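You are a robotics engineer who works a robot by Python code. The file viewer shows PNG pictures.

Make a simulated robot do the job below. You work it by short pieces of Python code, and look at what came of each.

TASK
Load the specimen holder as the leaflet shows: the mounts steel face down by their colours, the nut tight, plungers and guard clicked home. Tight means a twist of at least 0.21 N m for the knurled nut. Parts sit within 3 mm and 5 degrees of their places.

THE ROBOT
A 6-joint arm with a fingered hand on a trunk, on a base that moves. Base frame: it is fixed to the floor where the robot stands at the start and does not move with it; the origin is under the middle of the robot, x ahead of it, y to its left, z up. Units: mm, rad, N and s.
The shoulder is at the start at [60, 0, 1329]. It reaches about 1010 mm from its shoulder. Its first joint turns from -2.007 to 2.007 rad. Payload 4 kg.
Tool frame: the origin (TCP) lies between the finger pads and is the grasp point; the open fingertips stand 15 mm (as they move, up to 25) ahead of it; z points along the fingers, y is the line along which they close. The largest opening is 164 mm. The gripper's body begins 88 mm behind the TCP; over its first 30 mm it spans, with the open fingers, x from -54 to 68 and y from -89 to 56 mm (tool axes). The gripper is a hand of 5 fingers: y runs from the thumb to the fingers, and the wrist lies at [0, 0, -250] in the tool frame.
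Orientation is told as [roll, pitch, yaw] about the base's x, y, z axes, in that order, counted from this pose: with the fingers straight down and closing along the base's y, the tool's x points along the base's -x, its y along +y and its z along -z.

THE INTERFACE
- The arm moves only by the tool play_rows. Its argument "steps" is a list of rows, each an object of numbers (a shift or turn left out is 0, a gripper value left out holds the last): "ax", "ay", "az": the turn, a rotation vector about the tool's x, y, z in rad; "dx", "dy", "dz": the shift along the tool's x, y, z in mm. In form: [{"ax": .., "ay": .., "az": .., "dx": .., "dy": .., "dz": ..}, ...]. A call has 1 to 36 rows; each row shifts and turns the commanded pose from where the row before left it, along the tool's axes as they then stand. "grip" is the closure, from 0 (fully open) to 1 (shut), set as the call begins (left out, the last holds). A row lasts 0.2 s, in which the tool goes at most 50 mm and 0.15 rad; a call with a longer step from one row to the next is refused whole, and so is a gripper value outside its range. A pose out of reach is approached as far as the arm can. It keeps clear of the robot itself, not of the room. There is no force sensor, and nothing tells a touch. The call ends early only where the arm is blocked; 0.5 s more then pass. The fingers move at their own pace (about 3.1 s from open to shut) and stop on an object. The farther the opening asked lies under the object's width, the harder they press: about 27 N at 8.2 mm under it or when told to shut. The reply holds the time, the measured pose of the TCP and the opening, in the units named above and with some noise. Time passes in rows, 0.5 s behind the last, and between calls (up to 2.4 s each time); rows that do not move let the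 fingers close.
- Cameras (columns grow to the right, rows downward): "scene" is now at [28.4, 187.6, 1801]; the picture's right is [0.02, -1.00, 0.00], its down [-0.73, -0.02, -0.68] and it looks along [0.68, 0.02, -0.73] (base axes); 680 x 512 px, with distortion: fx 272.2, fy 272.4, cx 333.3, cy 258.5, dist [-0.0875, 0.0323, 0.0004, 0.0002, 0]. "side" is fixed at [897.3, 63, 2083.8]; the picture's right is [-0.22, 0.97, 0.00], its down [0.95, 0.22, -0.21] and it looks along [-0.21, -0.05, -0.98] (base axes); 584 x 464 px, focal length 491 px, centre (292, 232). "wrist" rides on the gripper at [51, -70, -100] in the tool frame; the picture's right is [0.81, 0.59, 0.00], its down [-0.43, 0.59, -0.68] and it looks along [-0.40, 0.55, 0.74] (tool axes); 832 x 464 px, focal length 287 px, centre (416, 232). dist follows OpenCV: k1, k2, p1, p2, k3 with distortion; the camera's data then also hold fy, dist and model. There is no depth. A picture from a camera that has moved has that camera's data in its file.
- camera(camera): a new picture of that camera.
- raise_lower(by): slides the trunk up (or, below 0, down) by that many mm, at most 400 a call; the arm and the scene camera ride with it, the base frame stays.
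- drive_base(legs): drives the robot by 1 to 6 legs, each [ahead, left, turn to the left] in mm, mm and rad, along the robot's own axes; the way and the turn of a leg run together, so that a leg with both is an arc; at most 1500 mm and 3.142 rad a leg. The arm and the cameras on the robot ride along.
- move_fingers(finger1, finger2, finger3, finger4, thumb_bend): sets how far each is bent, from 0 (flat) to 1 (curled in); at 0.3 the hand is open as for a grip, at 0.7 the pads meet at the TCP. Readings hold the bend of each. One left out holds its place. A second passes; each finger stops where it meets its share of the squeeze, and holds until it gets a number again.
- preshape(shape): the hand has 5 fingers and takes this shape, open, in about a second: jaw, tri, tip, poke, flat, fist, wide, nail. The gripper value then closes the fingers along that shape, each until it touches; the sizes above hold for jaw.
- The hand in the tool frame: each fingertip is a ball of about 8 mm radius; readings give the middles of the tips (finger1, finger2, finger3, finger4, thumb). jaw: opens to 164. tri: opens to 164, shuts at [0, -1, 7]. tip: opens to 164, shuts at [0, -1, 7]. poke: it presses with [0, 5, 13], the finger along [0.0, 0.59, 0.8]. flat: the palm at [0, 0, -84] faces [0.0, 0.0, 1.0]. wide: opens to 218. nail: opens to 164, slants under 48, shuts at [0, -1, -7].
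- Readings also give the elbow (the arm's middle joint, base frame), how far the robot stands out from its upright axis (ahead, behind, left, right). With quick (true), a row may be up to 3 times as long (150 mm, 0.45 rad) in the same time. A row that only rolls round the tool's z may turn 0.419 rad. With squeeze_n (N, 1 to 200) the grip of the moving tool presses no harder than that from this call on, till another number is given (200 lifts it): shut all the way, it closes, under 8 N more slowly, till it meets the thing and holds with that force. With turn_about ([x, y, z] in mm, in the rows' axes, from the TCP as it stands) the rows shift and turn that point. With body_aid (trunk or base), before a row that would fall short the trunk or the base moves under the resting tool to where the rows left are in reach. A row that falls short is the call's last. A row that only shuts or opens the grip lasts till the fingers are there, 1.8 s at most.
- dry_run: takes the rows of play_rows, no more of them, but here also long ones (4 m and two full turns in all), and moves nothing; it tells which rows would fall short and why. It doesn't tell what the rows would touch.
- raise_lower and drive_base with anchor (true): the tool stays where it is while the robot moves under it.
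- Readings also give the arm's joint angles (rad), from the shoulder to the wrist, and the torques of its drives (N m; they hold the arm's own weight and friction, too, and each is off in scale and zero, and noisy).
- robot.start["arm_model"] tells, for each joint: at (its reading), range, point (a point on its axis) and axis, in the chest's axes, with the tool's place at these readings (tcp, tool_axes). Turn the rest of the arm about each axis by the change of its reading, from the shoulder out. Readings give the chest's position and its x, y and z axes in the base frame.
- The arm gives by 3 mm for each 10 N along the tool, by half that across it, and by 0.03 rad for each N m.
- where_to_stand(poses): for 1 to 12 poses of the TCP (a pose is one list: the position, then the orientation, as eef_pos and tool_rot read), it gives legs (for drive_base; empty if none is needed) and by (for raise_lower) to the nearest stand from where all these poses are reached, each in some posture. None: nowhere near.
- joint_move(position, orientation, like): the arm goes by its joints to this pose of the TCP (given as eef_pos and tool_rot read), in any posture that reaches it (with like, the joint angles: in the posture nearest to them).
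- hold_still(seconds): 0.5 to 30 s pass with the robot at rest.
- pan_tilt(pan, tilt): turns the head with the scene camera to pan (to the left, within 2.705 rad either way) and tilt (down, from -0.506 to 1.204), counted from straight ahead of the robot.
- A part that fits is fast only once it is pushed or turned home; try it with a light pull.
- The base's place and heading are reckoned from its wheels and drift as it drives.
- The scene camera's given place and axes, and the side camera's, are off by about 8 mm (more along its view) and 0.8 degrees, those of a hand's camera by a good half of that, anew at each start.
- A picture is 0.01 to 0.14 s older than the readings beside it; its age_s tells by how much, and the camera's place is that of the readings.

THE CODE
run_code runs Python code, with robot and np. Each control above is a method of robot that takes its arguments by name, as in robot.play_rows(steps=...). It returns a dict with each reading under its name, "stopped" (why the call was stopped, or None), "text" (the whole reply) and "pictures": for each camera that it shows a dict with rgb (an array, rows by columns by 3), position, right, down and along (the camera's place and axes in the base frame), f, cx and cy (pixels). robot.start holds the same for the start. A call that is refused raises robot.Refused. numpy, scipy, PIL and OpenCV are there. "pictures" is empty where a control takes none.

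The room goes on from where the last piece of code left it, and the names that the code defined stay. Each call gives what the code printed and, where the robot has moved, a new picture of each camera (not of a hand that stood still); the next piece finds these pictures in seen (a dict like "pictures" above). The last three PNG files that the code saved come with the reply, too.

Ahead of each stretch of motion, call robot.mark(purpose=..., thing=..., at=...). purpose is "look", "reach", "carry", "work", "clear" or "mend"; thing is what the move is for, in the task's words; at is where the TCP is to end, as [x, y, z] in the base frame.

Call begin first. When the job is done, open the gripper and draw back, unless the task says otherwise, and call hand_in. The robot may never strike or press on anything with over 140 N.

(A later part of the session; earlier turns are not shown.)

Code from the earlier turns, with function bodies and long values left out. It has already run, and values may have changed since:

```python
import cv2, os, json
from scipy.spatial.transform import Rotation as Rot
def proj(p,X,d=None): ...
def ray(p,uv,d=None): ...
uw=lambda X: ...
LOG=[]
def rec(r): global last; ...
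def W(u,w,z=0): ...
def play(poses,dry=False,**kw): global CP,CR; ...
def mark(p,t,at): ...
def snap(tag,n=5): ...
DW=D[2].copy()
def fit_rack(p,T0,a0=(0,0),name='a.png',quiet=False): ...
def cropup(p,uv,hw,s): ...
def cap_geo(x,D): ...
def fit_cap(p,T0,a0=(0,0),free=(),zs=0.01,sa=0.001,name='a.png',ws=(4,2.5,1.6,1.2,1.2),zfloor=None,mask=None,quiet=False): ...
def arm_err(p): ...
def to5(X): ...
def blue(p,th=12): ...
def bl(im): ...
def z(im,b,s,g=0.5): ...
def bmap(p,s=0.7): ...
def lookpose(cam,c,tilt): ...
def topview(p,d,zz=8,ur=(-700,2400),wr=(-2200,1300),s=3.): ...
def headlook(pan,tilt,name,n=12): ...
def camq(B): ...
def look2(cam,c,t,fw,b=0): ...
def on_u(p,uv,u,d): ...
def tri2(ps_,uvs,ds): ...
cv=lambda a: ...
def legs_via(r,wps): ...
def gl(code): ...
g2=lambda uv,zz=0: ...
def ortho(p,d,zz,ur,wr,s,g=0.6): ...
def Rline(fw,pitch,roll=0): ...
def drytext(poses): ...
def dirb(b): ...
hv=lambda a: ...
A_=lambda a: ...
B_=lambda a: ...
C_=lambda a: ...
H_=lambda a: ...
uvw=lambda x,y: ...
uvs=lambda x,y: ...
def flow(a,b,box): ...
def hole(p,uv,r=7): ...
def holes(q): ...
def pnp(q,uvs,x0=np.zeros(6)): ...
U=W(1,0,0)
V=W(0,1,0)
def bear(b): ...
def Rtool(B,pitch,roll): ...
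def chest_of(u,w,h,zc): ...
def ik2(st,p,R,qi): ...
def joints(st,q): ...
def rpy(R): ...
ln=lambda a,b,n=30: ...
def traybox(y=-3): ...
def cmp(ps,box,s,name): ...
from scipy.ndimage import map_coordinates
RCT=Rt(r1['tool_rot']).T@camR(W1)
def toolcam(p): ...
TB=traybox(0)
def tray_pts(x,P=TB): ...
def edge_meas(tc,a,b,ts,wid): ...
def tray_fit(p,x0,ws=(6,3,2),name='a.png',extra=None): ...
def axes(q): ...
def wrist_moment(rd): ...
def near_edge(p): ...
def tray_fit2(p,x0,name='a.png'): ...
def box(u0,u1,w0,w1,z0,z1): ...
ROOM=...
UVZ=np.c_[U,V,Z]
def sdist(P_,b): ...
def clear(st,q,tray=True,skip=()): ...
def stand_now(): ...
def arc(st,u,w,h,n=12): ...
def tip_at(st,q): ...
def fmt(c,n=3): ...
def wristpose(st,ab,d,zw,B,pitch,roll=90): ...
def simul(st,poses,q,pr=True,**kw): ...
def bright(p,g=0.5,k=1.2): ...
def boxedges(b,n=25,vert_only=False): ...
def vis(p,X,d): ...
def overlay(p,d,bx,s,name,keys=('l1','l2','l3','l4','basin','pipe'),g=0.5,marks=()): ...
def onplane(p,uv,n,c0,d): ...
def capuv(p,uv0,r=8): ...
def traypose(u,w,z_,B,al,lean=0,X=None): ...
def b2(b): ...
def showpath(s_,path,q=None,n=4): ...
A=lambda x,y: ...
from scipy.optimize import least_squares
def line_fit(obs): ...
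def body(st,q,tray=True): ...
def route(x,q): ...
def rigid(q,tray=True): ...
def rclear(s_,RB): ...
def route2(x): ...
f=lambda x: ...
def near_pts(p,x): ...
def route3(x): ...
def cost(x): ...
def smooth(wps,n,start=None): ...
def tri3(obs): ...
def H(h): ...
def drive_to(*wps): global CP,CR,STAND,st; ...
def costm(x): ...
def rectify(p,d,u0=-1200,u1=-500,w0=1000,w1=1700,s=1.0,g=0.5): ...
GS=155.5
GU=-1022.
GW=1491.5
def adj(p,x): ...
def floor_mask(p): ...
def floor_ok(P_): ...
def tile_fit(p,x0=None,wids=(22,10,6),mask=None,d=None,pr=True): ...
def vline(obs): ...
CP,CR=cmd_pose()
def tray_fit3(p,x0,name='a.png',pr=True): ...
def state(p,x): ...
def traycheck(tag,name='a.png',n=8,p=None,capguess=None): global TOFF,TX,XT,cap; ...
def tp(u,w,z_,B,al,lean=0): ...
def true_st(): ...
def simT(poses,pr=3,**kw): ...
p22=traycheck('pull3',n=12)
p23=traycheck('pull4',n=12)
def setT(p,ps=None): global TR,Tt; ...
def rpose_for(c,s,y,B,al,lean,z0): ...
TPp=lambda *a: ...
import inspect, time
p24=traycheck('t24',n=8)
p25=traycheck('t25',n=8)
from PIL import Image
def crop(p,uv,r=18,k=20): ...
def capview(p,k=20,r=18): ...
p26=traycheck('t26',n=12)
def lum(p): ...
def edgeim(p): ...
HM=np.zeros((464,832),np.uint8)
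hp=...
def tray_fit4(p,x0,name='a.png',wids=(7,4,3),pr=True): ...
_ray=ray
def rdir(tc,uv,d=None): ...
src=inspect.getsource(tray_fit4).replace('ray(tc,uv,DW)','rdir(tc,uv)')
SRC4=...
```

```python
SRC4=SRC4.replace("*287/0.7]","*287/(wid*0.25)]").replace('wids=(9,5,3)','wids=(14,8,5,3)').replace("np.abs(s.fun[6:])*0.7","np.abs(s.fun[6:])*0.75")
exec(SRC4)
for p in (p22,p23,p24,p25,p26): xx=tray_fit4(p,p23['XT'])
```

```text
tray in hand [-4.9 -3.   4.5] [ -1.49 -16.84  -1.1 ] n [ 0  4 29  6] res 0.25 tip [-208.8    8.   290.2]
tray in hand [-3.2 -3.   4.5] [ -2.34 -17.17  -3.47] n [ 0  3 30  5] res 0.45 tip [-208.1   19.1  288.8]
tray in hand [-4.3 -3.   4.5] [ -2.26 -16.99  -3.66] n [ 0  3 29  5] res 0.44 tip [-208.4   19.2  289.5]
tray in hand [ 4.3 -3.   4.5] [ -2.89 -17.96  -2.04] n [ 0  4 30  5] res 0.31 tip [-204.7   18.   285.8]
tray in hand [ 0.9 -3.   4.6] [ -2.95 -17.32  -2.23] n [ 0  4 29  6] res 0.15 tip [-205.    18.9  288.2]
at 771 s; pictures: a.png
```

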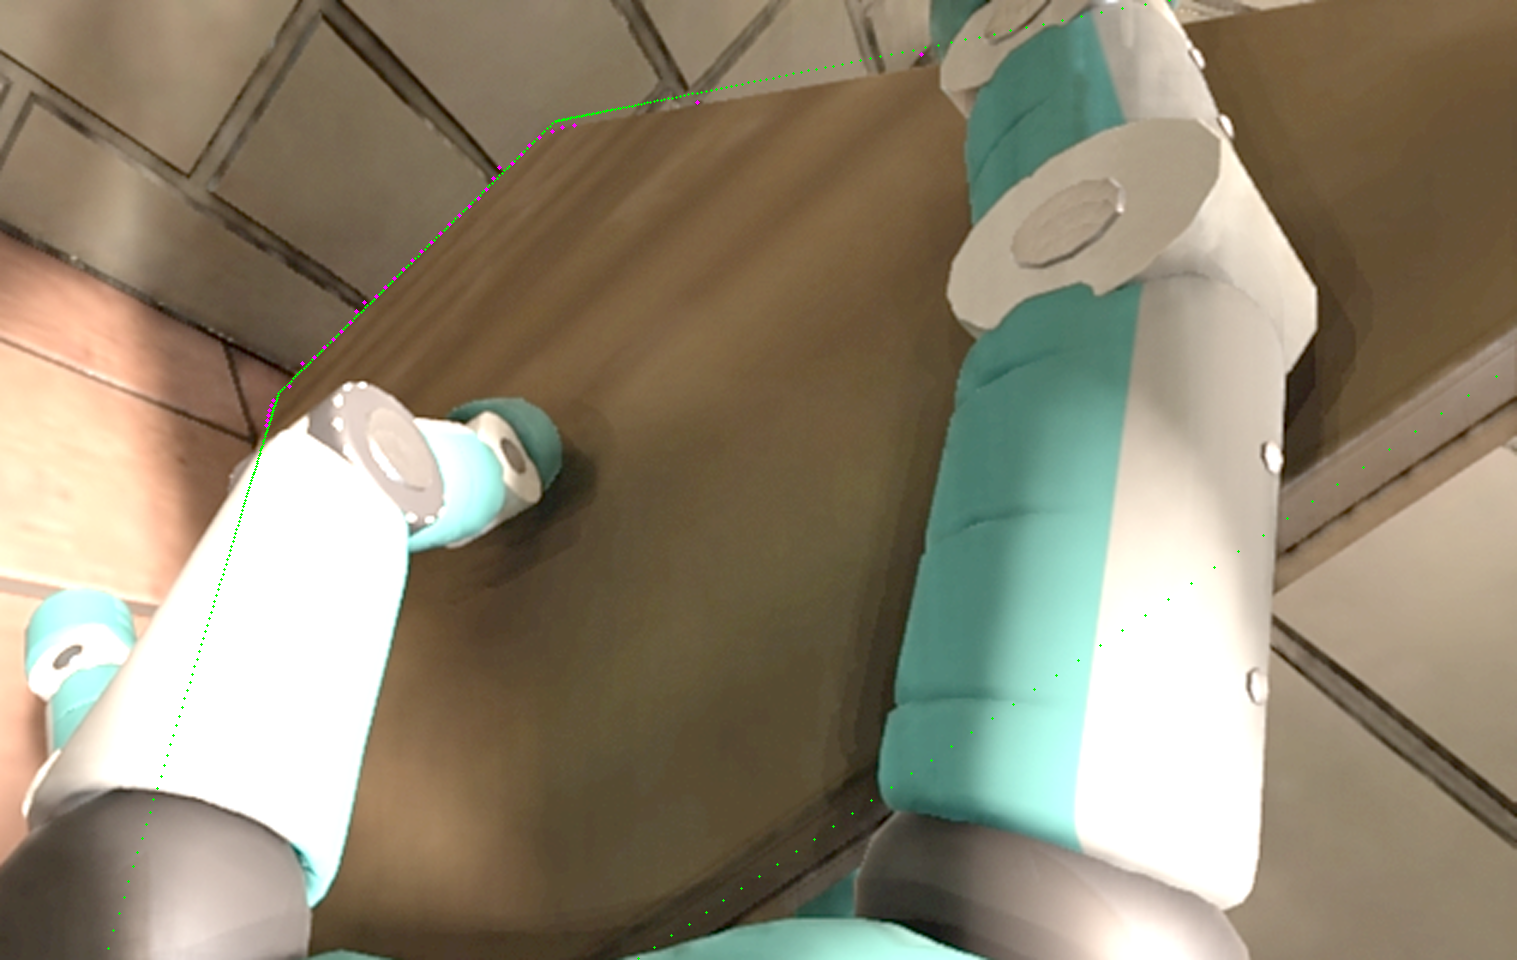

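```python
xx=tray_fit4(p26,p23['XT'],wids=(14,))
xx=tray_fit4(p26,p23['XT'],wids=(14,8),name='b.png')
```

```text
tray in hand [-1.2 -3.1  4.5] [ -2.89 -17.47  -2.28] n [ 0 29 30  7] res 0.05 tip [-207.7   18.7  287.6]
tray in hand [-1.2 -3.1  4.5] [ -2.96 -17.24  -2.36] n [ 0 29 30  5] res 0.09 tip [-206.7   19.3  288.4]
at 771 s; pictures: a.png, b.png
```

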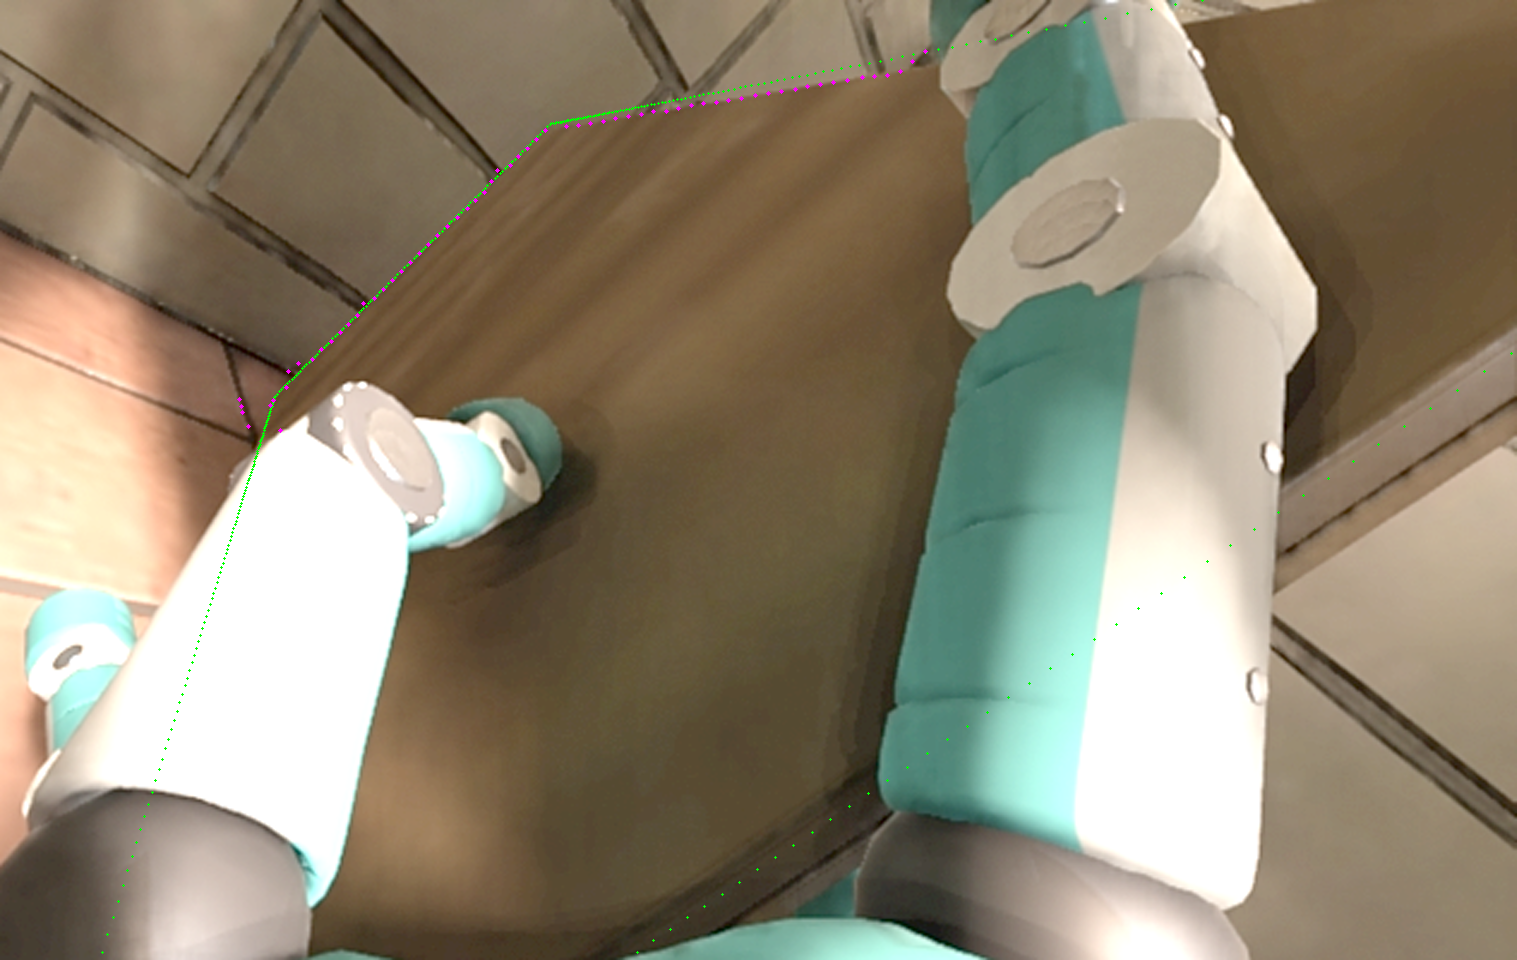

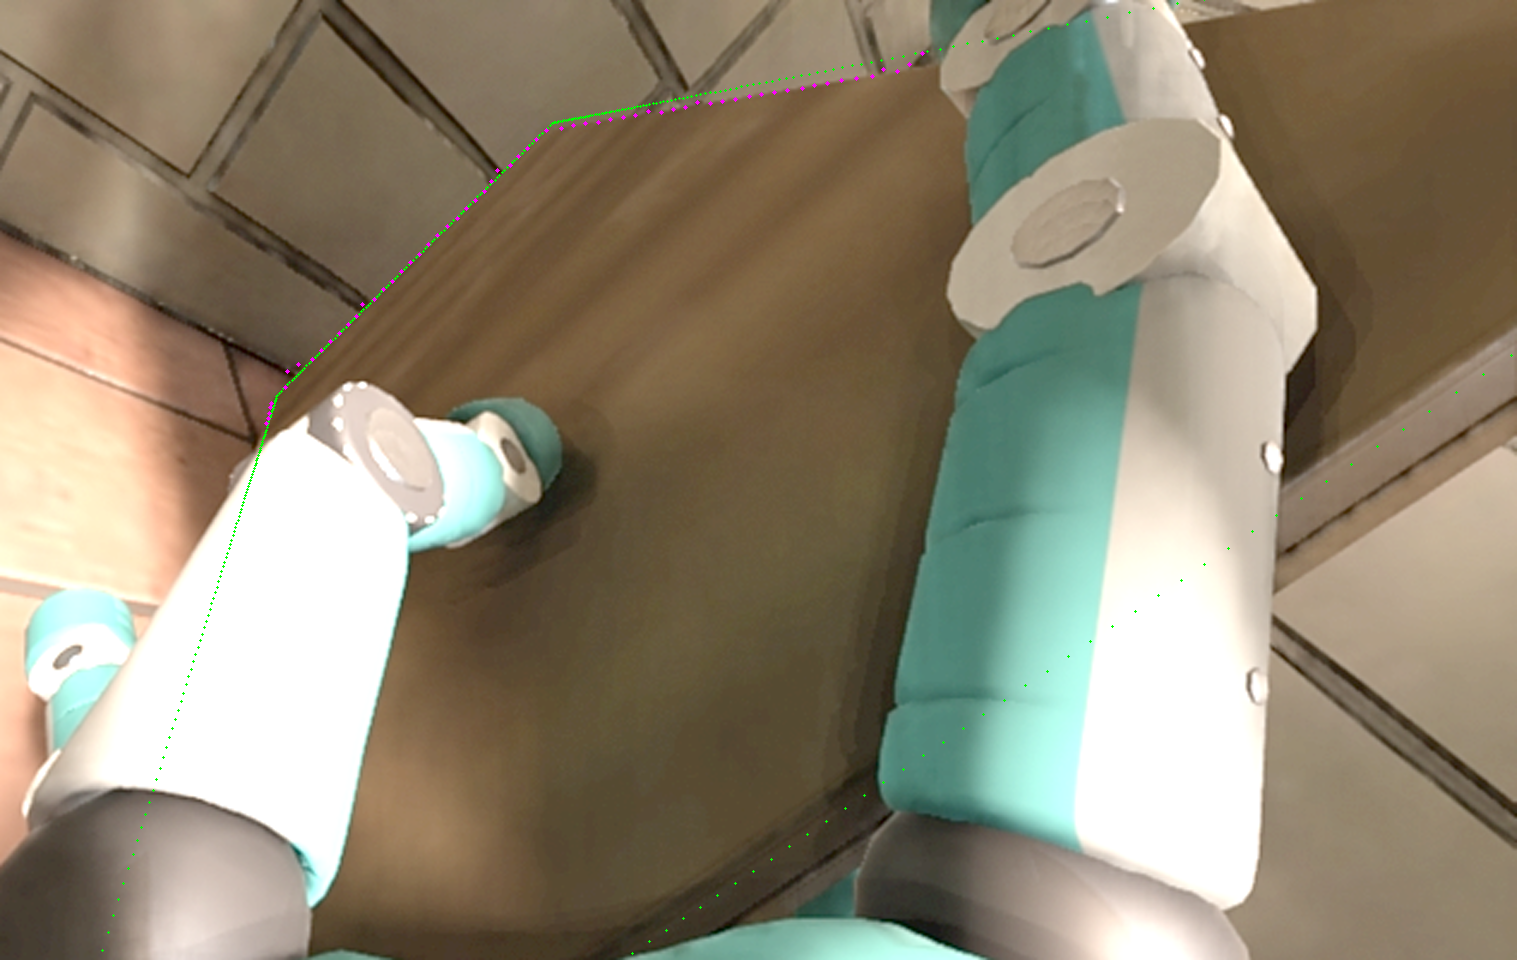

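```python
tc=toolcam(p26)
for uv in ([440,50],[570,30],[320,165],[416,232]):
    d=rdir(tc,np.array(uv,float));print(uv,proj(tc,(tc['position']+d*300)[None],DW), d)
print(DW, RCT.T@RCT)
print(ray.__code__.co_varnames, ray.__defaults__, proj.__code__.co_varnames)
```

```text
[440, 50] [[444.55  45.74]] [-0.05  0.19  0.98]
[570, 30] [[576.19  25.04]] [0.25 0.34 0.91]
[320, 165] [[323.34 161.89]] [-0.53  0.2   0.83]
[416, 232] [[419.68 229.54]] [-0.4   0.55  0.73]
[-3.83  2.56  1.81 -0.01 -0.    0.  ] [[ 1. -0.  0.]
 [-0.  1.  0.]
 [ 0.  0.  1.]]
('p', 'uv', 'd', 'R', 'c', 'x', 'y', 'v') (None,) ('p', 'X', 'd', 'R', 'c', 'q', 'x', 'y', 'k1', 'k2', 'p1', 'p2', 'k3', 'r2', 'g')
at 771 s; pictures: none, as the robot has not moved
```

```python
CO=_ray(tc,np.array([416,232.]),DW)[0];print(CO)
SRC4=SRC4.replace("B=tray_pts(x)-tc['position'];N=","B=tray_pts(x)-CO;N=").replace('wids=(14,8,5,3)','wids=(9,5,3)')
exec(SRC4)
for p in (p22,p23,p24,p25,p26): xx=tray_fit4(p,p23['XT'])
```

```text
[  46.07  -69.74 -100.39]
tray in hand [-5.3 -3.   4.6] [ -1.53 -18.07  -1.11] n [ 0 38 28  9] res 0.13 tip [-215.1    8.3  285.8]
tray in hand [-11.9  -2.9   4.6] [ -2.47 -17.21  -3.6 ] n [ 0 34 30  5] res 0.23 tip [-217.    20.3  288.7]
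tray in hand [-12.5  -2.9   4.6] [ -2.42 -17.25  -3.76] n [ 0 34 29  5] res 0.19 tip [-217.7   20.5  288.6]
tray in hand [-5.8 -3.   4.6] [ -3.   -17.29  -2.08] n [ 0 30 30  6] res 0.21 tip [-211.6   18.8  288.3]
tray in hand [-6.2 -2.9  4.6] [ -3.03 -17.18  -2.24] n [ 0 31 29  6] res 0.14 tip [-211.4   19.4  288.7]
at 771 s; pictures: a.png
```

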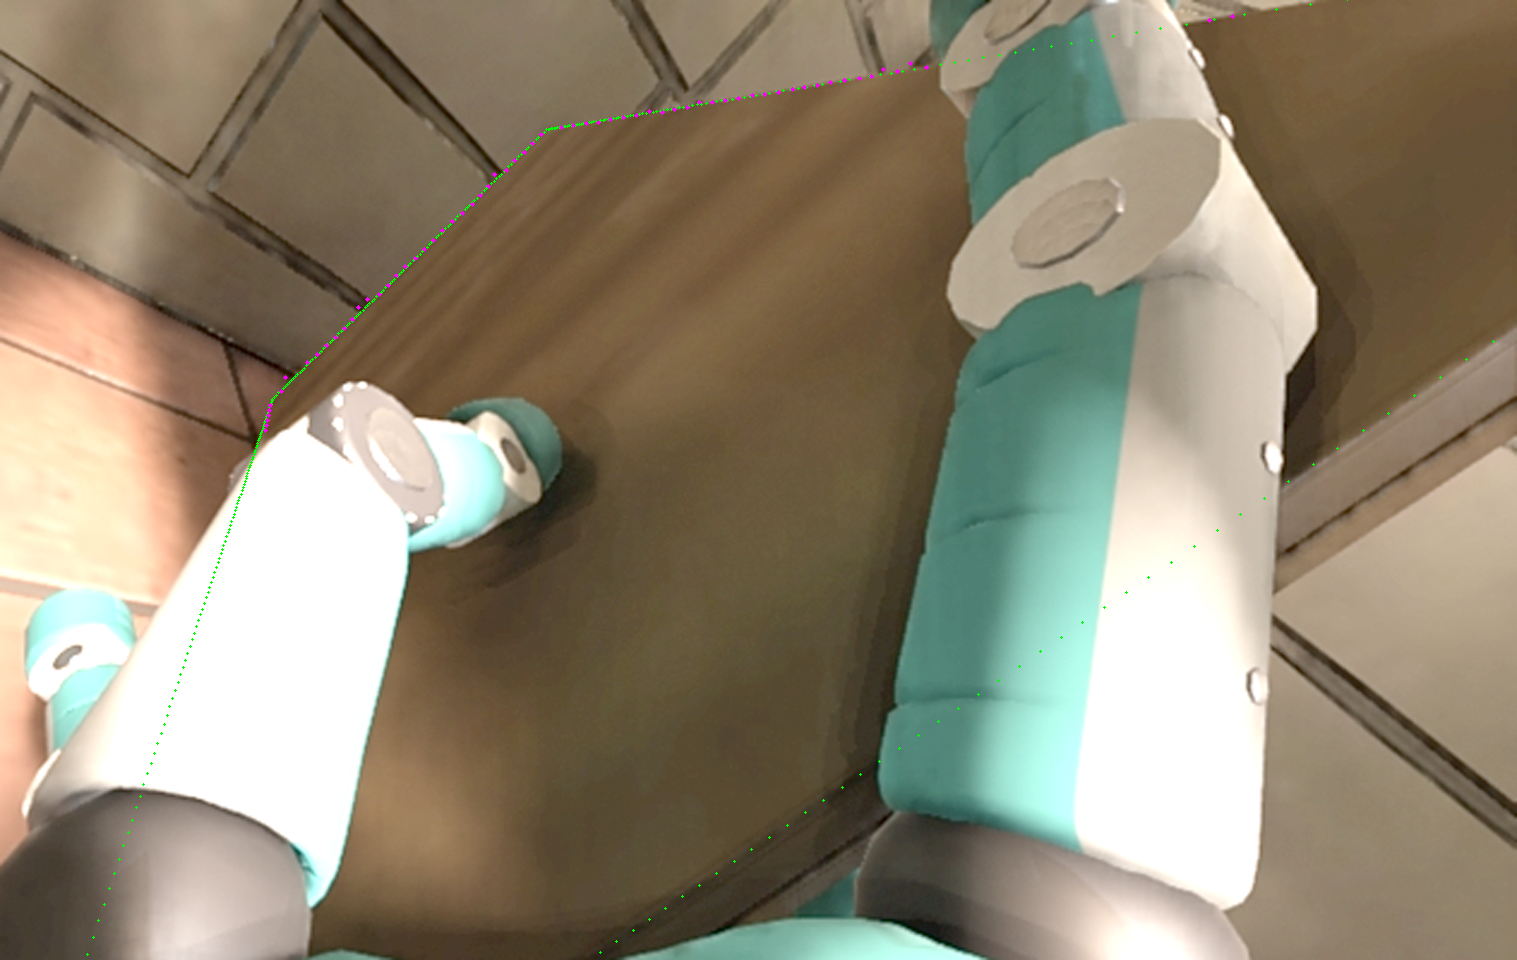

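```python
SRC4=SRC4.replace("[-5.5,-3,4.5])/[3,0.4,0.6]","[xs[0],-3,4.5])/[1.0,0.4,0.6]");exec(SRC4)
XT=xx.copy()
TCS=inspect.getsource(traycheck).replace('tray_fit3','tray_fit4');exec(TCS)
p26=traycheck('t26',p=p26)
setT(p26,[p24,p25,p26]);print(true_st(), np.degrees(Rot.from_matrix(TR).as_rotvec()))
cap=np.array([-1088.,1376.5])
def wall_gap(a):
    o,R=traypose(*a);P_=np.vstack([tray_pts(XT),tray_pts(XT,TB+[0,10,0])]);Q=(o+P_@R.T)@UVZ;return round(Q[:,0].min()+1134,1),round(Q[:,2].min(),1)
for B,al,lean in ((153,20,42),(153,22,40),(150,20,40),(156,22,45)):
    a,l=rpose_for(cap,17,21,B,al,lean,2.5);R=Rtool(B,al,90+lean);n=R[:,1]
    print(np.round(a,1),'l %.1f'%l,wall_gap(a),'normal bearing %.0f dip %.0f'%(np.degrees(np.arctan2(n@V,n@U)),np.degrees(np.arcsin(-n[2]))))
```

```text
tray in hand [-6.1 -3.   4.6] [ -3.04 -17.21  -2.17] n [ 0 30 29  6] res 0.18 tip [-211.5   19.2  288.6]
t26 tiles 21 shift uwz [3.9 6.2 0.7] rot mrad [-0.2  2.4 -0.7] res 0.22
tip (tiles) [-1040.5  1338.     23.7] B 156.6 alpha 7.3 upper corner [-1055.  1378.   249.] true-cmd [4.9 5.5 0.2] moment 4.04
cap not seen
(np.float64(-120.90298438176687), np.float64(618.5223069155812), np.float64(148.4388731811299), np.float64(471.5)) [-0.06 -0.31 -0.14]
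[-1114.4  1364.3     8.8   153.     20.     42. ] l 10.9 (np.float64(19.6), np.float64(2.5)) normal bearing 46 dip 39
[-1114.2  1365.      8.5   153.     22.     40. ] l 9.4 (np.float64(19.8), np.float64(2.5)) normal bearing 46 dip 37
[-1114.8  1365.9     8.5   150.     20.     40. ] l 10.2 (np.float64(19.2), np.float64(2.5)) normal bearing 44 dip 37
[-1114.   1363.2     9.1   156.     22.     45. ] l 11.2 (np.float64(20.0), np.float64(2.5)) normal bearing 45 dip 41
at 771 s; pictures: a.png
```

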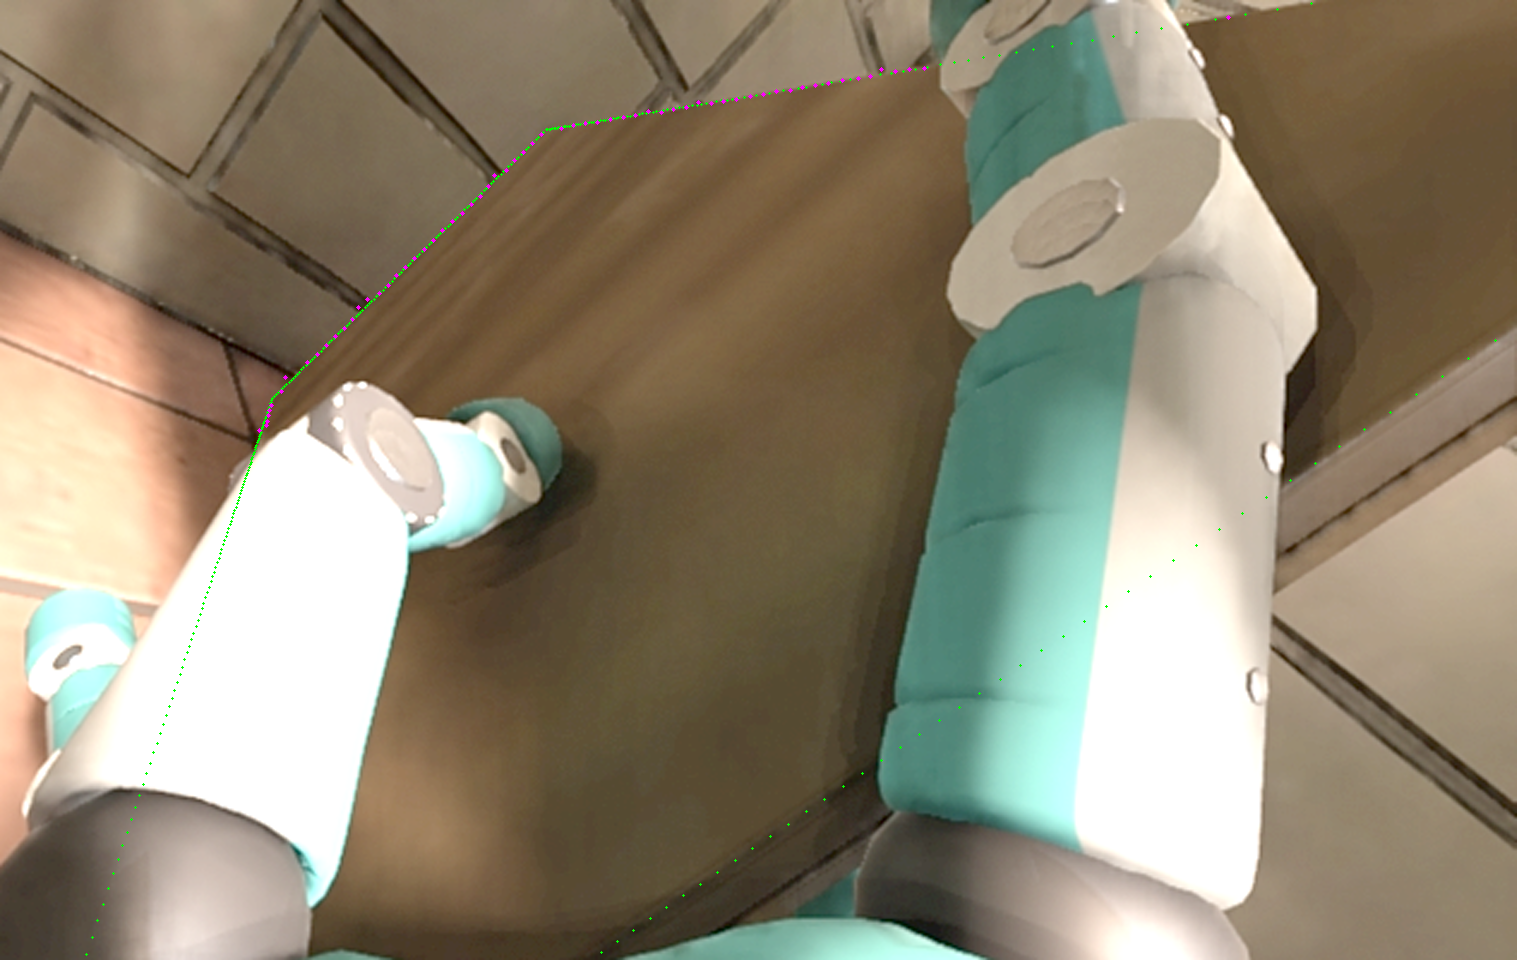

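```python
def tvals(o,R):
    "tray angles from a true tool pose"
    Rr=R@Rot.from_rotvec(XT[3:]).as_matrix();z_=Rr[:,2];B=np.degrees(np.arctan2(z_@V,z_@U))%360;al=np.degrees(np.arcsin(-z_[2]))
    R0=Rtool(B,al,90);ln_=np.degrees(np.arctan2(Rr[:,0]@R0[:,1],Rr[:,0]@R0[:,0]))
    return np.r_[uw(o+R@tray_pts(XT)[3]),B,al,ln_]
print(tvals(TR@CP+Tt,TR@CR).round(1))
def simTs(poses,q=None,pr=3,**kw):
    return simul(true_st(),[(TR@p_+Tt,TR@R_) for p_,R_ in poses],np.array(last['joint angles']) if q is None else q,pr=pr,**kw)
h1=(-1075,1342,32,153,16,44)
m1=smooth([tp(*h1)],12);q=simTs(m1)
a0,l=rpose_for(cap,22,29,153,16,44,4);print(np.round(a0,1),l,wall_gap(a0))
m2=smooth([tp(*a0)],6,start=m1[-1]);q=simTs(m2,q)
for dl,d_,lean,B in ((10,100,36,151),(5,120,36,150)):
    c1=cap+d_*np.array([np.cos(np.radians(dl)),np.sin(np.radians(dl))])
    a1,_=rpose_for(cap,20,18,153,16,44,2.5);a2,_=rpose_for(c1,16,18,B,15,lean,2.5);print(c1,np.round(a1,1),np.round(a2,1))
    m3=smooth([tp(*a1),tp(*a2)],12,start=m2[-1]);simTs(m3,q)
```

```text
[-1040.5  1338.     23.7   156.5     7.4     7.7]
0 [-1041.  1338.    24.] [ 23.  84.  66. -32. -74. 116.]  fore0-l1 29 fore-l1 33 elbow-basin 58
3 [-1048.  1340.    23.] [ 22.  82.  67. -28. -70. 123.]  fore0-l1 38 fore-l1 42 tray-pipe 55
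6 [-1061.  1341.    25.] [ 20.  80.  68. -22. -63. 134.]  fore0-l1 52 tray-pipe 54 fore-l1 56
9 [-1072.  1342.    30.] [ 19.  77.  67. -18. -55. 142.]  fore0-basin 50 tray-l4 54 tray-wallu 56
11 [-1075.  1342.    32.] [ 19.  77.  67. -17. -54. 144.]  fore0-basin 48 tray-l4 48 tray-wallu 53
worst (29.914174121401558, 'fore0', 'l1')
[-1123.6  1358.1    10.7   153.     16.     44. ] 16.809312824957964 (np.float64(10.4), np.float64(4.0))
0 [-1078.  1343.    31.] [ 19.  77.  66. -17. -53. 145.]  tray-l4 49 fore0-basin 50 tray-wallu 50
3 [-1111.  1354.    16.] [ 17.  84.  54. -16. -47. 145.]  tray-wallu 17 fore0-rear 48 fore-rear 52
5 [-1124.  1358.    11.] [ 17.  87.  48. -16. -45. 146.]  tray-wallu 5 fore0-rear 44 fore-rear 48
worst (5.392670526000984, 'tray', 'wallu')
[-989.52 1393.86] [-1115.3  1368.8     9.2   153.     16.     44. ] [-1013.4  1384.5     8.2   151.     15.     36. ]
0 [-1122.  1360.    10.] [ 17.  88.  48. -16. -45. 146.]  tray-wallu 6 fore0-rear 46 fore-rear 50
3 [-1103.  1376.     9.] [ 19.  88.  48. -19. -45. 148.]  tray-wallu 25 tray-l4 32 fore0-rear 62
6 [-1065.  1387.     8.] [ 21.  84.  55. -21. -51. 145.]  tray-l4 14 fore0-l1 41 fore-l1 45
9 [-1024.  1386.     8.] [ 24.  80.  65. -22. -58. 140.]  tray-l4 9 fore0-l1 24 fore-l1 28
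11 [-1013.  1385.     8.] [ 24.  79.  68. -22. -60. 139.]  tray-l4 9 fore0-l1 21 fore-l1 25
worst (6.975902746360362, 'tray', 'wallu')
[-968.46 1386.96] [-1115.3  1368.8     9.2   153.     16.     44. ] [-992.5 1378.     8.2  150.    15.    36. ]
0 [-1122.  1361.    10.] [ 17.  88.  48. -16. -45. 146.]  tray-wallu 7 fore0-rear 46 fore-rear 50
3 [-1101.  1376.     9.] [ 19.  87.  48. -19. -46. 148.]  tray-wallu 27 tray-l4 31 fore0-l1 62
6 [-1056.  1384.     8.] [ 22.  83.  59. -20. -53. 144.]  tray-l4 14 fore0-l1 40 fore-l1 44
9 [-1005.  1380.     8.] [ 24.  78.  71. -21. -61. 139.]  tray-l4 6 fore0-l1 22 fore-l1 25
11 [-992. 1378.    8.] [ 25.  77.  74. -21. -63. 137.]  tray-l4 6 fore0-l1 19 fore-l1 21
worst (6.411585402642043, 'tray', 'l4')
at 771 s; pictures: none, as the robot has not moved
```

```python
mark('mend','guard cap',m1[-1][0])
play(m1)
print(np.degrees(last['joint angles']).round(0),last.get('fingertips'))
p27=snap('t27',12)
xx=tray_fit4(p27,XT,wids=(20,12,6,3))
```

```text
t 774.1 cmd [-1263.07   787.97   201.95] err [ 0.77  0.03 -0.65] rot err mrad [4.03 1.76 4.28] w 6.7
[ 19.  77.   0.  67. -17. -54. 145.] [[89.2, -30.1, 4.8], [7.5, 9.8, 6.6], [-7.4, 11.8, 7.0], [-100.1, -31.9, 0.1], [0.6, -7.0, 5.2]]
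t27 258 cam in cmd [  50.85  -70.51 -101.19] rot [ 2.7  -3.46 -3.71]
tray in hand [-6.3 -2.9  4.5] [ -4.79 -16.35  -2.56] n [ 0 28 27  0] res 0.52 tip [-207.    29.7  290.8]
at 774 s; pictures: scene, wrist, side, a.png
```

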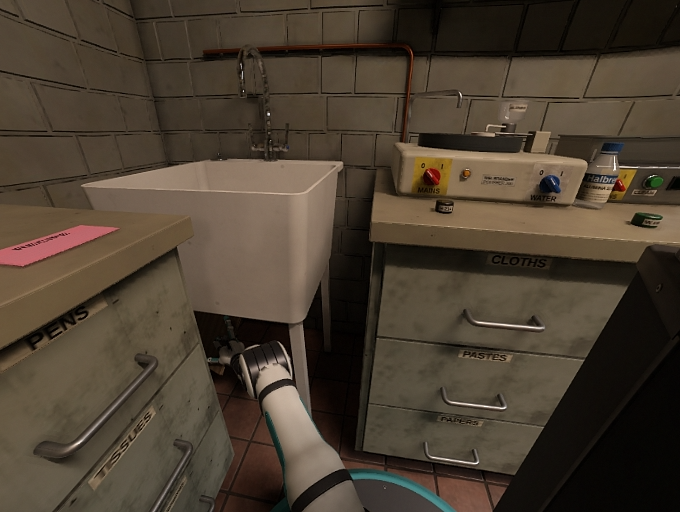

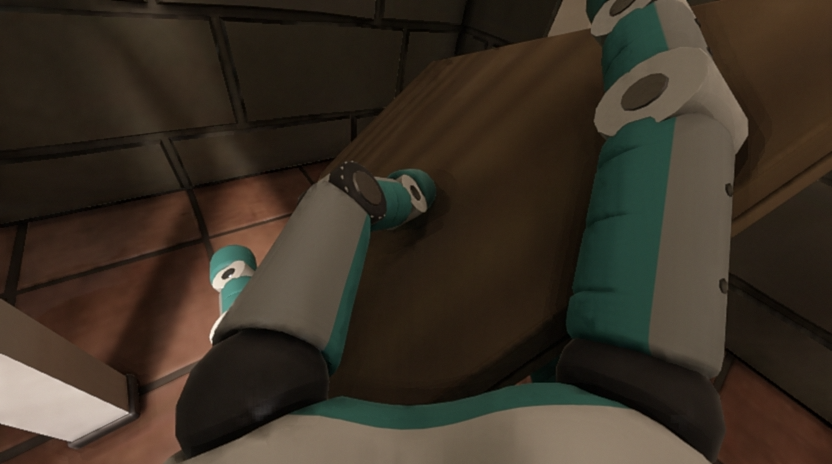

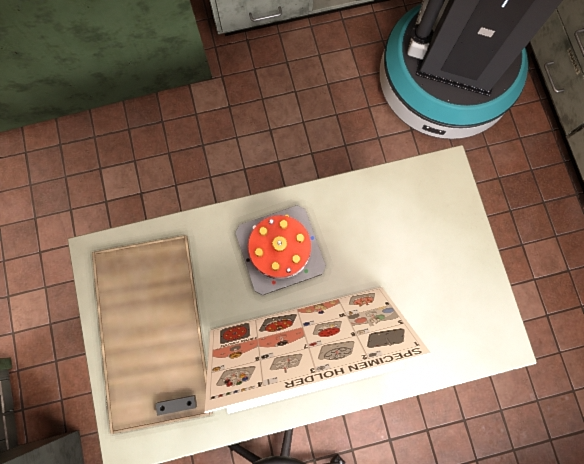

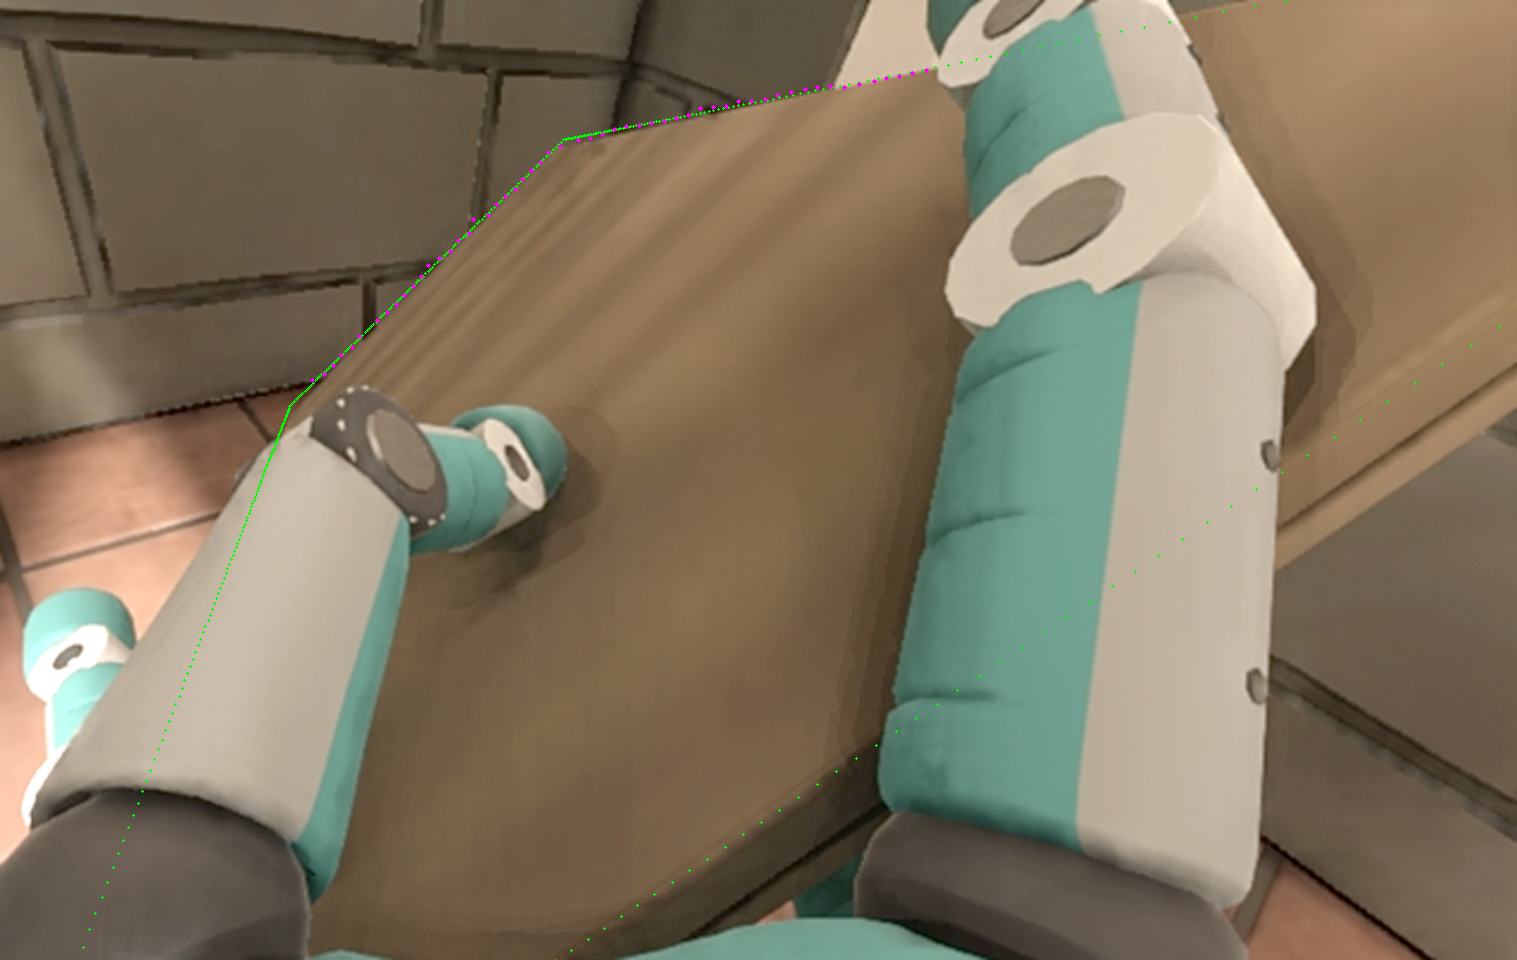

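```python
print([ (r['time_s'],r['fingertips'][4],r['fingertips'][1][1],r['fingertips'][2][1]) for r in LOG[-5:]])
a=(p27['rgb'].astype(np.float32)/p27['rgb'][60:200,330:560].mean())**0.7*110;a=np.clip(a,0,255).astype(np.uint8)
A1=cv2.resize(a[140:200,290:370],None,fx=9,fy=9,interpolation=cv2.INTER_CUBIC)
A2=cv2.resize(a[100:280,720:832],None,fx=3,fy=3,interpolation=cv2.INTER_CUBIC)
A3=cv2.resize(a[280:415,410:590],None,fx=4,fy=4,interpolation=cv2.INTER_CUBIC)
Image.fromarray(np.hstack([A1,A2,A3])).save('a.png')
```

```text
[(765.2, [0.5, -8.0, 5.9], 8.5, 9.3), (768.0, [0.5, -8.0, 5.9], 8.5, 10.4), (770.1, [0.5, -8.0, 5.9], 8.5, 10.4), (771.4, [0.5, -8.0, 5.9], 8.5, 10.4), (774.1, [0.6, -7.0, 5.2], 9.8, 11.8)]
at 774 s; pictures: a.png
```

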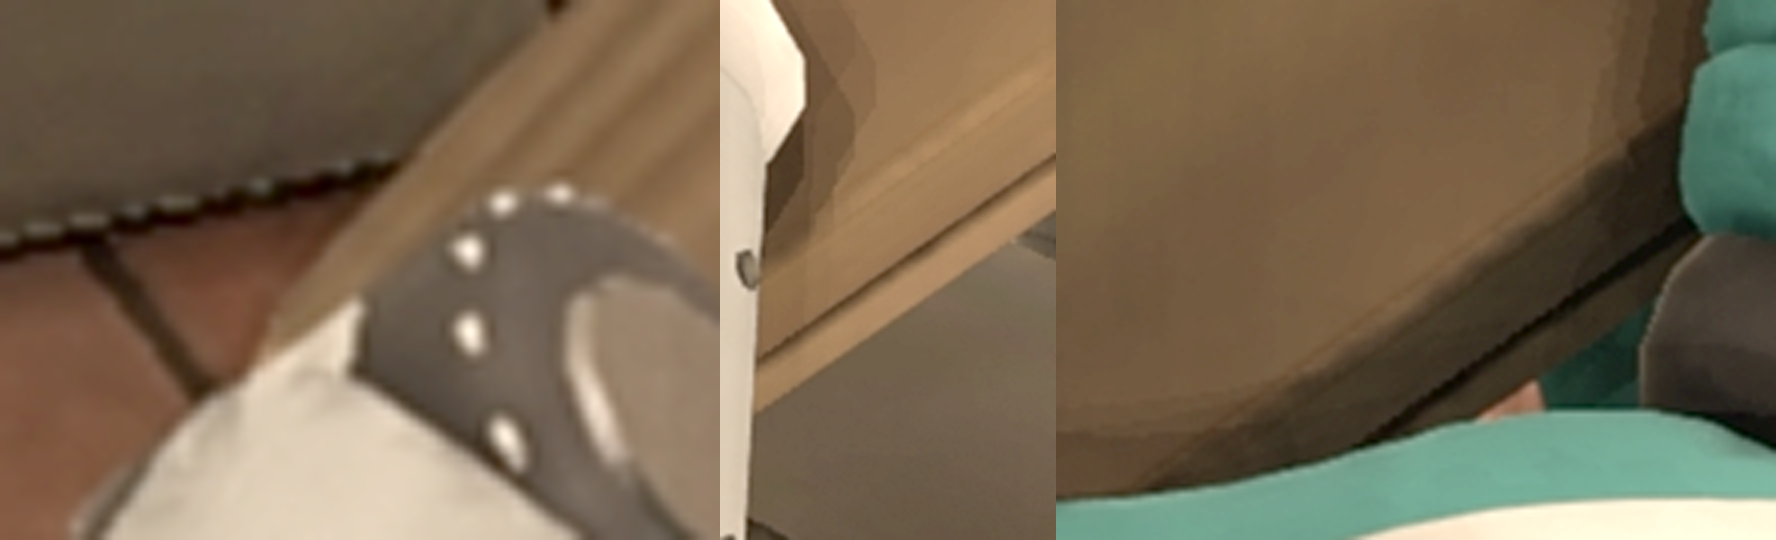

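```python
def edge_res(x,P2,uv):
    B=tray_pts(x,P2)-CO;N=np.cross(B[0],B[1]);N/=np.linalg.norm(N);r=rdir(toolcam(p26),np.array(uv,float));return r@N/np.linalg.norm(r)*287
for y_ in (8,9,10,11,12):
    P2=np.array([[-114.5,y_,-84],[114.5,y_,-84]]);print(y_,[round(edge_res(XT,P2,uv),1) for uv in ((731.3,248.8),(832,184.2))])
```

```text
8 [np.float64(7.4), np.float64(7.2)]
9 [np.float64(5.8), np.float64(5.8)]
10 [np.float64(4.3), np.float64(4.4)]
11 [np.float64(2.7), np.float64(3.0)]
12 [np.float64(1.3), np.float64(1.7)]
at 774 s; pictures: none, as the robot has not moved
```

```python
EDG=[np.array([[-114.5,13,-84],[114.5,13,-84.]]),TB[[1,2]],TB[[2,3]],TB[[3,0]]]
def tray_fit5(p,x0,name='a.png',wids=(12,6,3),pr=True,tipuv=None):
    tc=toolcam(p);rgb=cv2.GaussianBlur(p['rgb'].astype(np.float32),(0,0),0.6)
    g=np.log(rgb[:,:,0]+1.5)-np.log(rgb[:,:,2]+1.5);gl=np.log(rgb.sum(2)+4);g2=np.log(rgb[:,:,1]+1.5)-np.log(rgb[:,:,2]+1.5)
    x=np.array(x0,float);xs=x.copy();ty=p['read']['fingertips'][4][1]+5
    for wid in wids:
        B=tray_pts(x);M=[];cor=proj(tc,B[2:],DW)
        for i in range(4):
            a,b=tray_pts(x,EDG[i]);lastuv=None;wd=wid*(1.8 if i==0 else 1)
            for s in np.linspace(0.005,0.995,400):
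                X=a+(b-a)*s
                if (X-tc['position'])@tc['along']<0.45*np.linalg.norm(X-tc['position']): continue
                uv=proj(tc,np.array([X,X+(b-a)*1e-3,X+(B.mean(0)-X)*0.01]),DW);t=uv[1]-uv[0];t/=np.linalg.norm(t);inn=uv[2]-uv[0];uv=uv[0]
                if lastuv is not None and np.linalg.norm(uv-lastuv)<(5 if i!=3 else 2): continue
                if i==0 and uv[0]<740: continue
                n=np.array([t[1],-t[0]])
                if n@inn>0: n=-n
                e=np.arange(-wd-2,wd+2.01,0.25);Q=uv+e[:,None]*n
                if Q.min()<2 or Q[:,0].max()>829 or Q[:,1].max()>461: continue
                Qm=uv+np.arange(-3,3.1)[:,None]*n
                if HM[np.clip(Qm[:,1].astype(int),0,463),np.clip(Qm[:,0].astype(int),0,831)].any(): continue
                if min(np.linalg.norm(uv-c) for c in cor)<3: continue
                lastuv=uv
                F=np.array([np.mean([map_coordinates(im,(Q+t*k-0.5).T[::-1],order=1,mode='nearest') for k in(-2,-1,0,1,2)],0) for im in(g,g2,gl)])
                D=np.array([F[:,j-8:j].mean(1)-F[:,j+1:j+9].mean(1) for j in range(8,len(e)-8)])
                sc=np.clip(D[:,0],0,None)*1.5+np.clip(D[:,1],0,None)+(0.5 if i else 0.1)*np.abs(D[:,2]);j=sc.argmax()
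                if 0<j<len(sc)-1 and sc[j]>0.08: M.append((i,uv+n*e[8+j]))
        ids=np.array([m[0] for m in M]);UV=np.array([m[1] for m in M]);RAY=np.array([rdir(tc,uv) for uv in UV]);RAY/=np.linalg.norm(RAY,axis=1)[:,None]
        def res(x):
            N=np.array([np.cross(*(tray_pts(x,E)-CO)) for E in EDG]);N/=np.linalg.norm(N,axis=1)[:,None]
            ex=[] if tipuv is None else np.tile((proj(tc,tray_pts(x)[3:],DW)[0]-tipuv)/(wid*0.25),6)
            return np.r_[np.tile((x[:3]-[xs[0],ty,4.5])/[3,1,2],3),(x[3:]-xs[3:])/0.05,(RAY*N[ids]).sum(1)*287/(wid*0.25)/np.where(ids==0,3,1),ex]
        s=least_squares(res,x,x_scale=[1,1,1,.01,.01,.01],loss='soft_l1');x=s.x
    if name:
        a=(p['rgb'].astype(np.float32)/p['rgb'][60:200,330:560].mean())**0.6*110;a=np.clip(a,0,255).astype(np.uint8);k=2.4
        a=cv2.resize(a[:400,200:],None,fx=k,fy=k,interpolation=cv2.INTER_CUBIC);B=tray_pts(x)
        for i in range(4):
            X=B[i]+(B[(i+1)%4]-B[i])*np.linspace(0,1,120)[:,None];X=X[(X-tc['position'])@tc['along']>0.45*np.linalg.norm(X-tc['position'],axis=1)]
            if len(X):
                for uv in proj(tc,X,DW): cv2.circle(a,(int((uv[0]-200)*k),int(uv[1]*k)),1,(0,255,0),-1)
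        for uv in UV: cv2.circle(a,(int((uv[0]-200)*k),int(uv[1]*k)),2,(255,0,255),-1)
        Image.fromarray(a).save(name)
    if pr: print('tray in hand',x[:3].round(1),np.degrees(x[3:]).round(2),'n',np.bincount(ids,minlength=4),'res',np.median(np.abs(s.fun[12:])*0.75).round(2),'tip',tray_pts(x)[3].round(1),proj(tc,tray_pts(x)[3:],DW)[0].round(1))
    return x
tray_fit5(p26,XT);tray_fit5(p27,xx)
x27=tray_fit5(p27,xx,tipuv=np.array([320.9,173.9]))
```

```text
tray in hand [-6.8 -2.9  7. ] [ -3.12 -17.13  -2.17] n [16 31 30  6] res 0.13 tip [-211.7   19.7  291.3] [314.  165.7]
tray in hand [-6.4 -2.2  6. ] [ -4.65 -16.61  -2.79] n [15 29 30  0] res 0.32 tip [-208.4   30.3  291.4] [320.9 169.4]
tray in hand [-8.2 -1.7  4.5] [ -4.52 -17.04  -3.84] n [15 29 28  0] res 0.63 tip [-211.9   33.1  288.4] [320.3 172.9]
at 774 s; pictures: a.png
```

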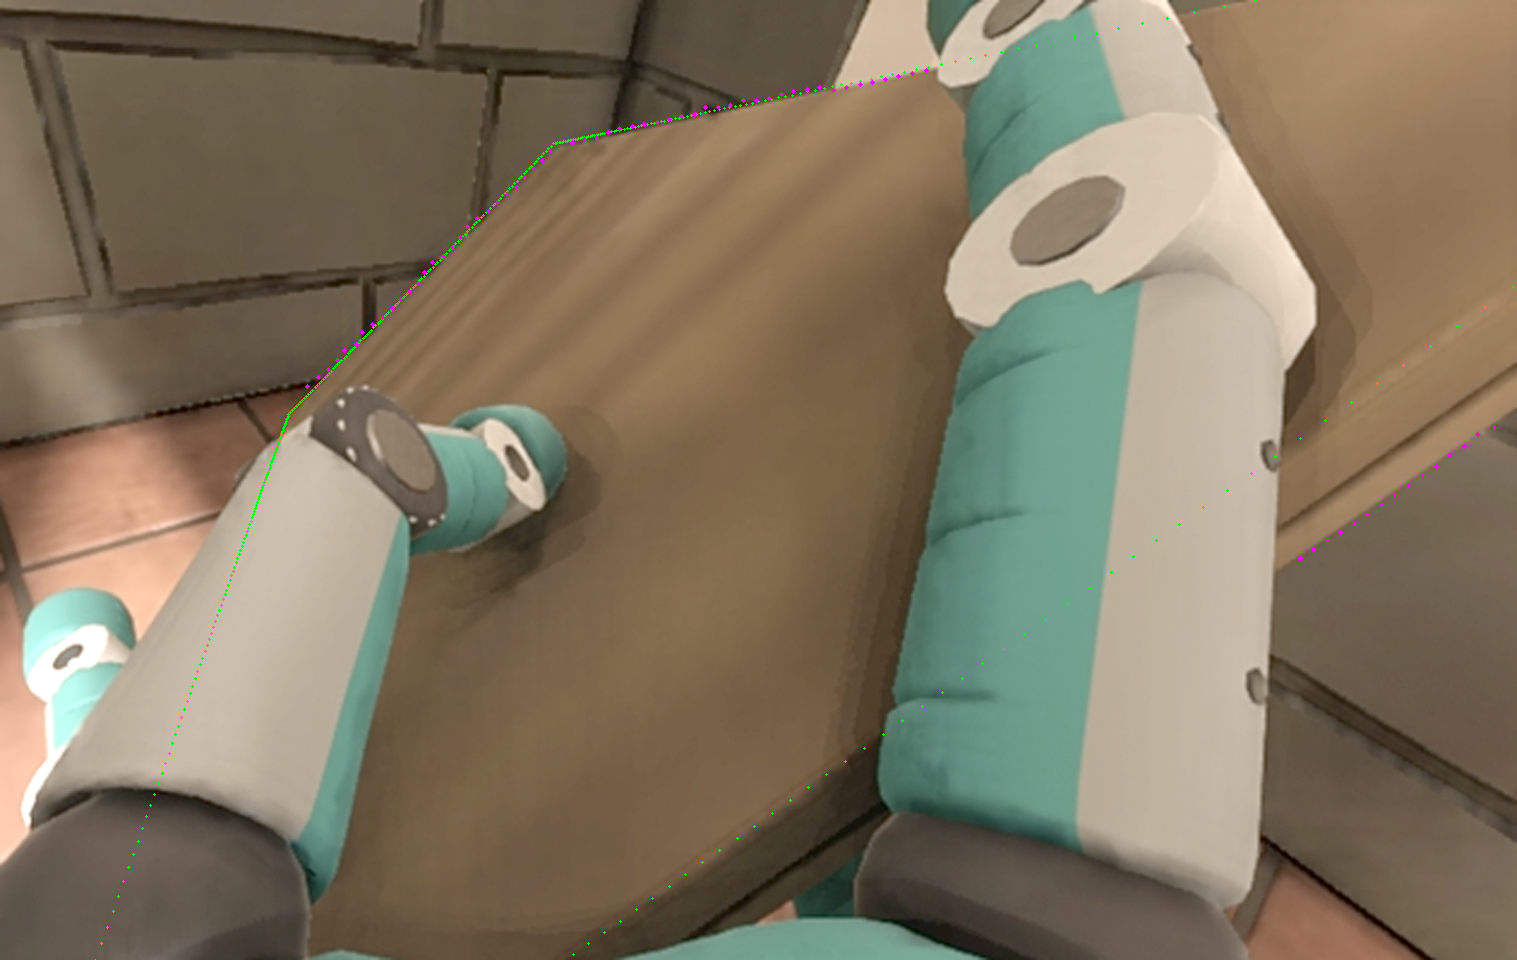

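```python
TCS=TCS.replace('tray_fit4','tray_fit5').replace("XT=tray_fit5(p,XT,name)","XT=tray_fit5(p,XT,name,tipuv=capguess)");exec(TCS)
XT=(x27+tray_fit5(p27,xx,name=None))/2;p27['XT']=XT.copy()
x=tile_fit(p27);o,R=state(p27,x);print(tvals(o,R).round(1))
setT(p27,[p25,p26,p27]);print(tvals(TR@CP+Tt,TR@CR).round(1), np.degrees(Rot.from_matrix(TR).as_rotvec()))
def tileview(p,name='b.png',k=2,extra=None):
    qa=adj(p,p['tile']);a=(p['rgb'].astype(np.float32)/255)**0.55*330;a=np.ascontiguousarray(cv2.resize(np.clip(a,0,255).astype(np.uint8),None,fx=k,fy=k,interpolation=cv2.INTER_CUBIC))
    L=[W(GU+i*GS,s,0) for i in range(0,5) for s in np.arange(900,1640,6)]+[W(s,GW+j*GS,0) for j in range(-4,1) for s in np.arange(-1134,-400,6)]+[W(-1134,s,0) for s in np.arange(900,1640,4)]
    for key in('l2','l4'):
        b=ROOM[key];L+=[W(u_,w_,z_) for u_ in(b[0][0],b[1][0]) for w_ in(b[0][1],b[1][1]) for z_ in np.arange(0,400,6)]
    L=np.array(L);L=L[(L-qa['position'])@qa['along']>0.5*np.linalg.norm(L-qa['position'],axis=1)]
    for uv in proj(qa,L,DW): cv2.circle(a,(int(uv[0]*k),int(uv[1]*k)),1,(0,255,0),-1)
    for c in ([W(*cap,9)] if extra is None else extra):
        uv=proj(qa,c[None],DW)[0];cv2.circle(a,(int(uv[0]*k),int(uv[1]*k)),10,(0,255,255),1)
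    Image.fromarray(a).save(name)
tileview(p27)
```

```text
tray in hand [-6.4 -2.2  6. ] [ -4.65 -16.61  -2.79] n [15 29 30  0] res 0.32 tip [-208.4   30.3  291.4] [320.9 169.4]
t27 tiles 9 shift uwz [2.1 2.7 0.3] rot mrad [-0.3  0.7 -5.4] res 0.18
[-1071.4  1347.5    24.3   151.5    16.6    42.4]
[-1071.4  1347.5    24.3   151.5    16.8    42.7] [-0.06 -0.17 -0.03]
at 774 s; pictures: b.png
```

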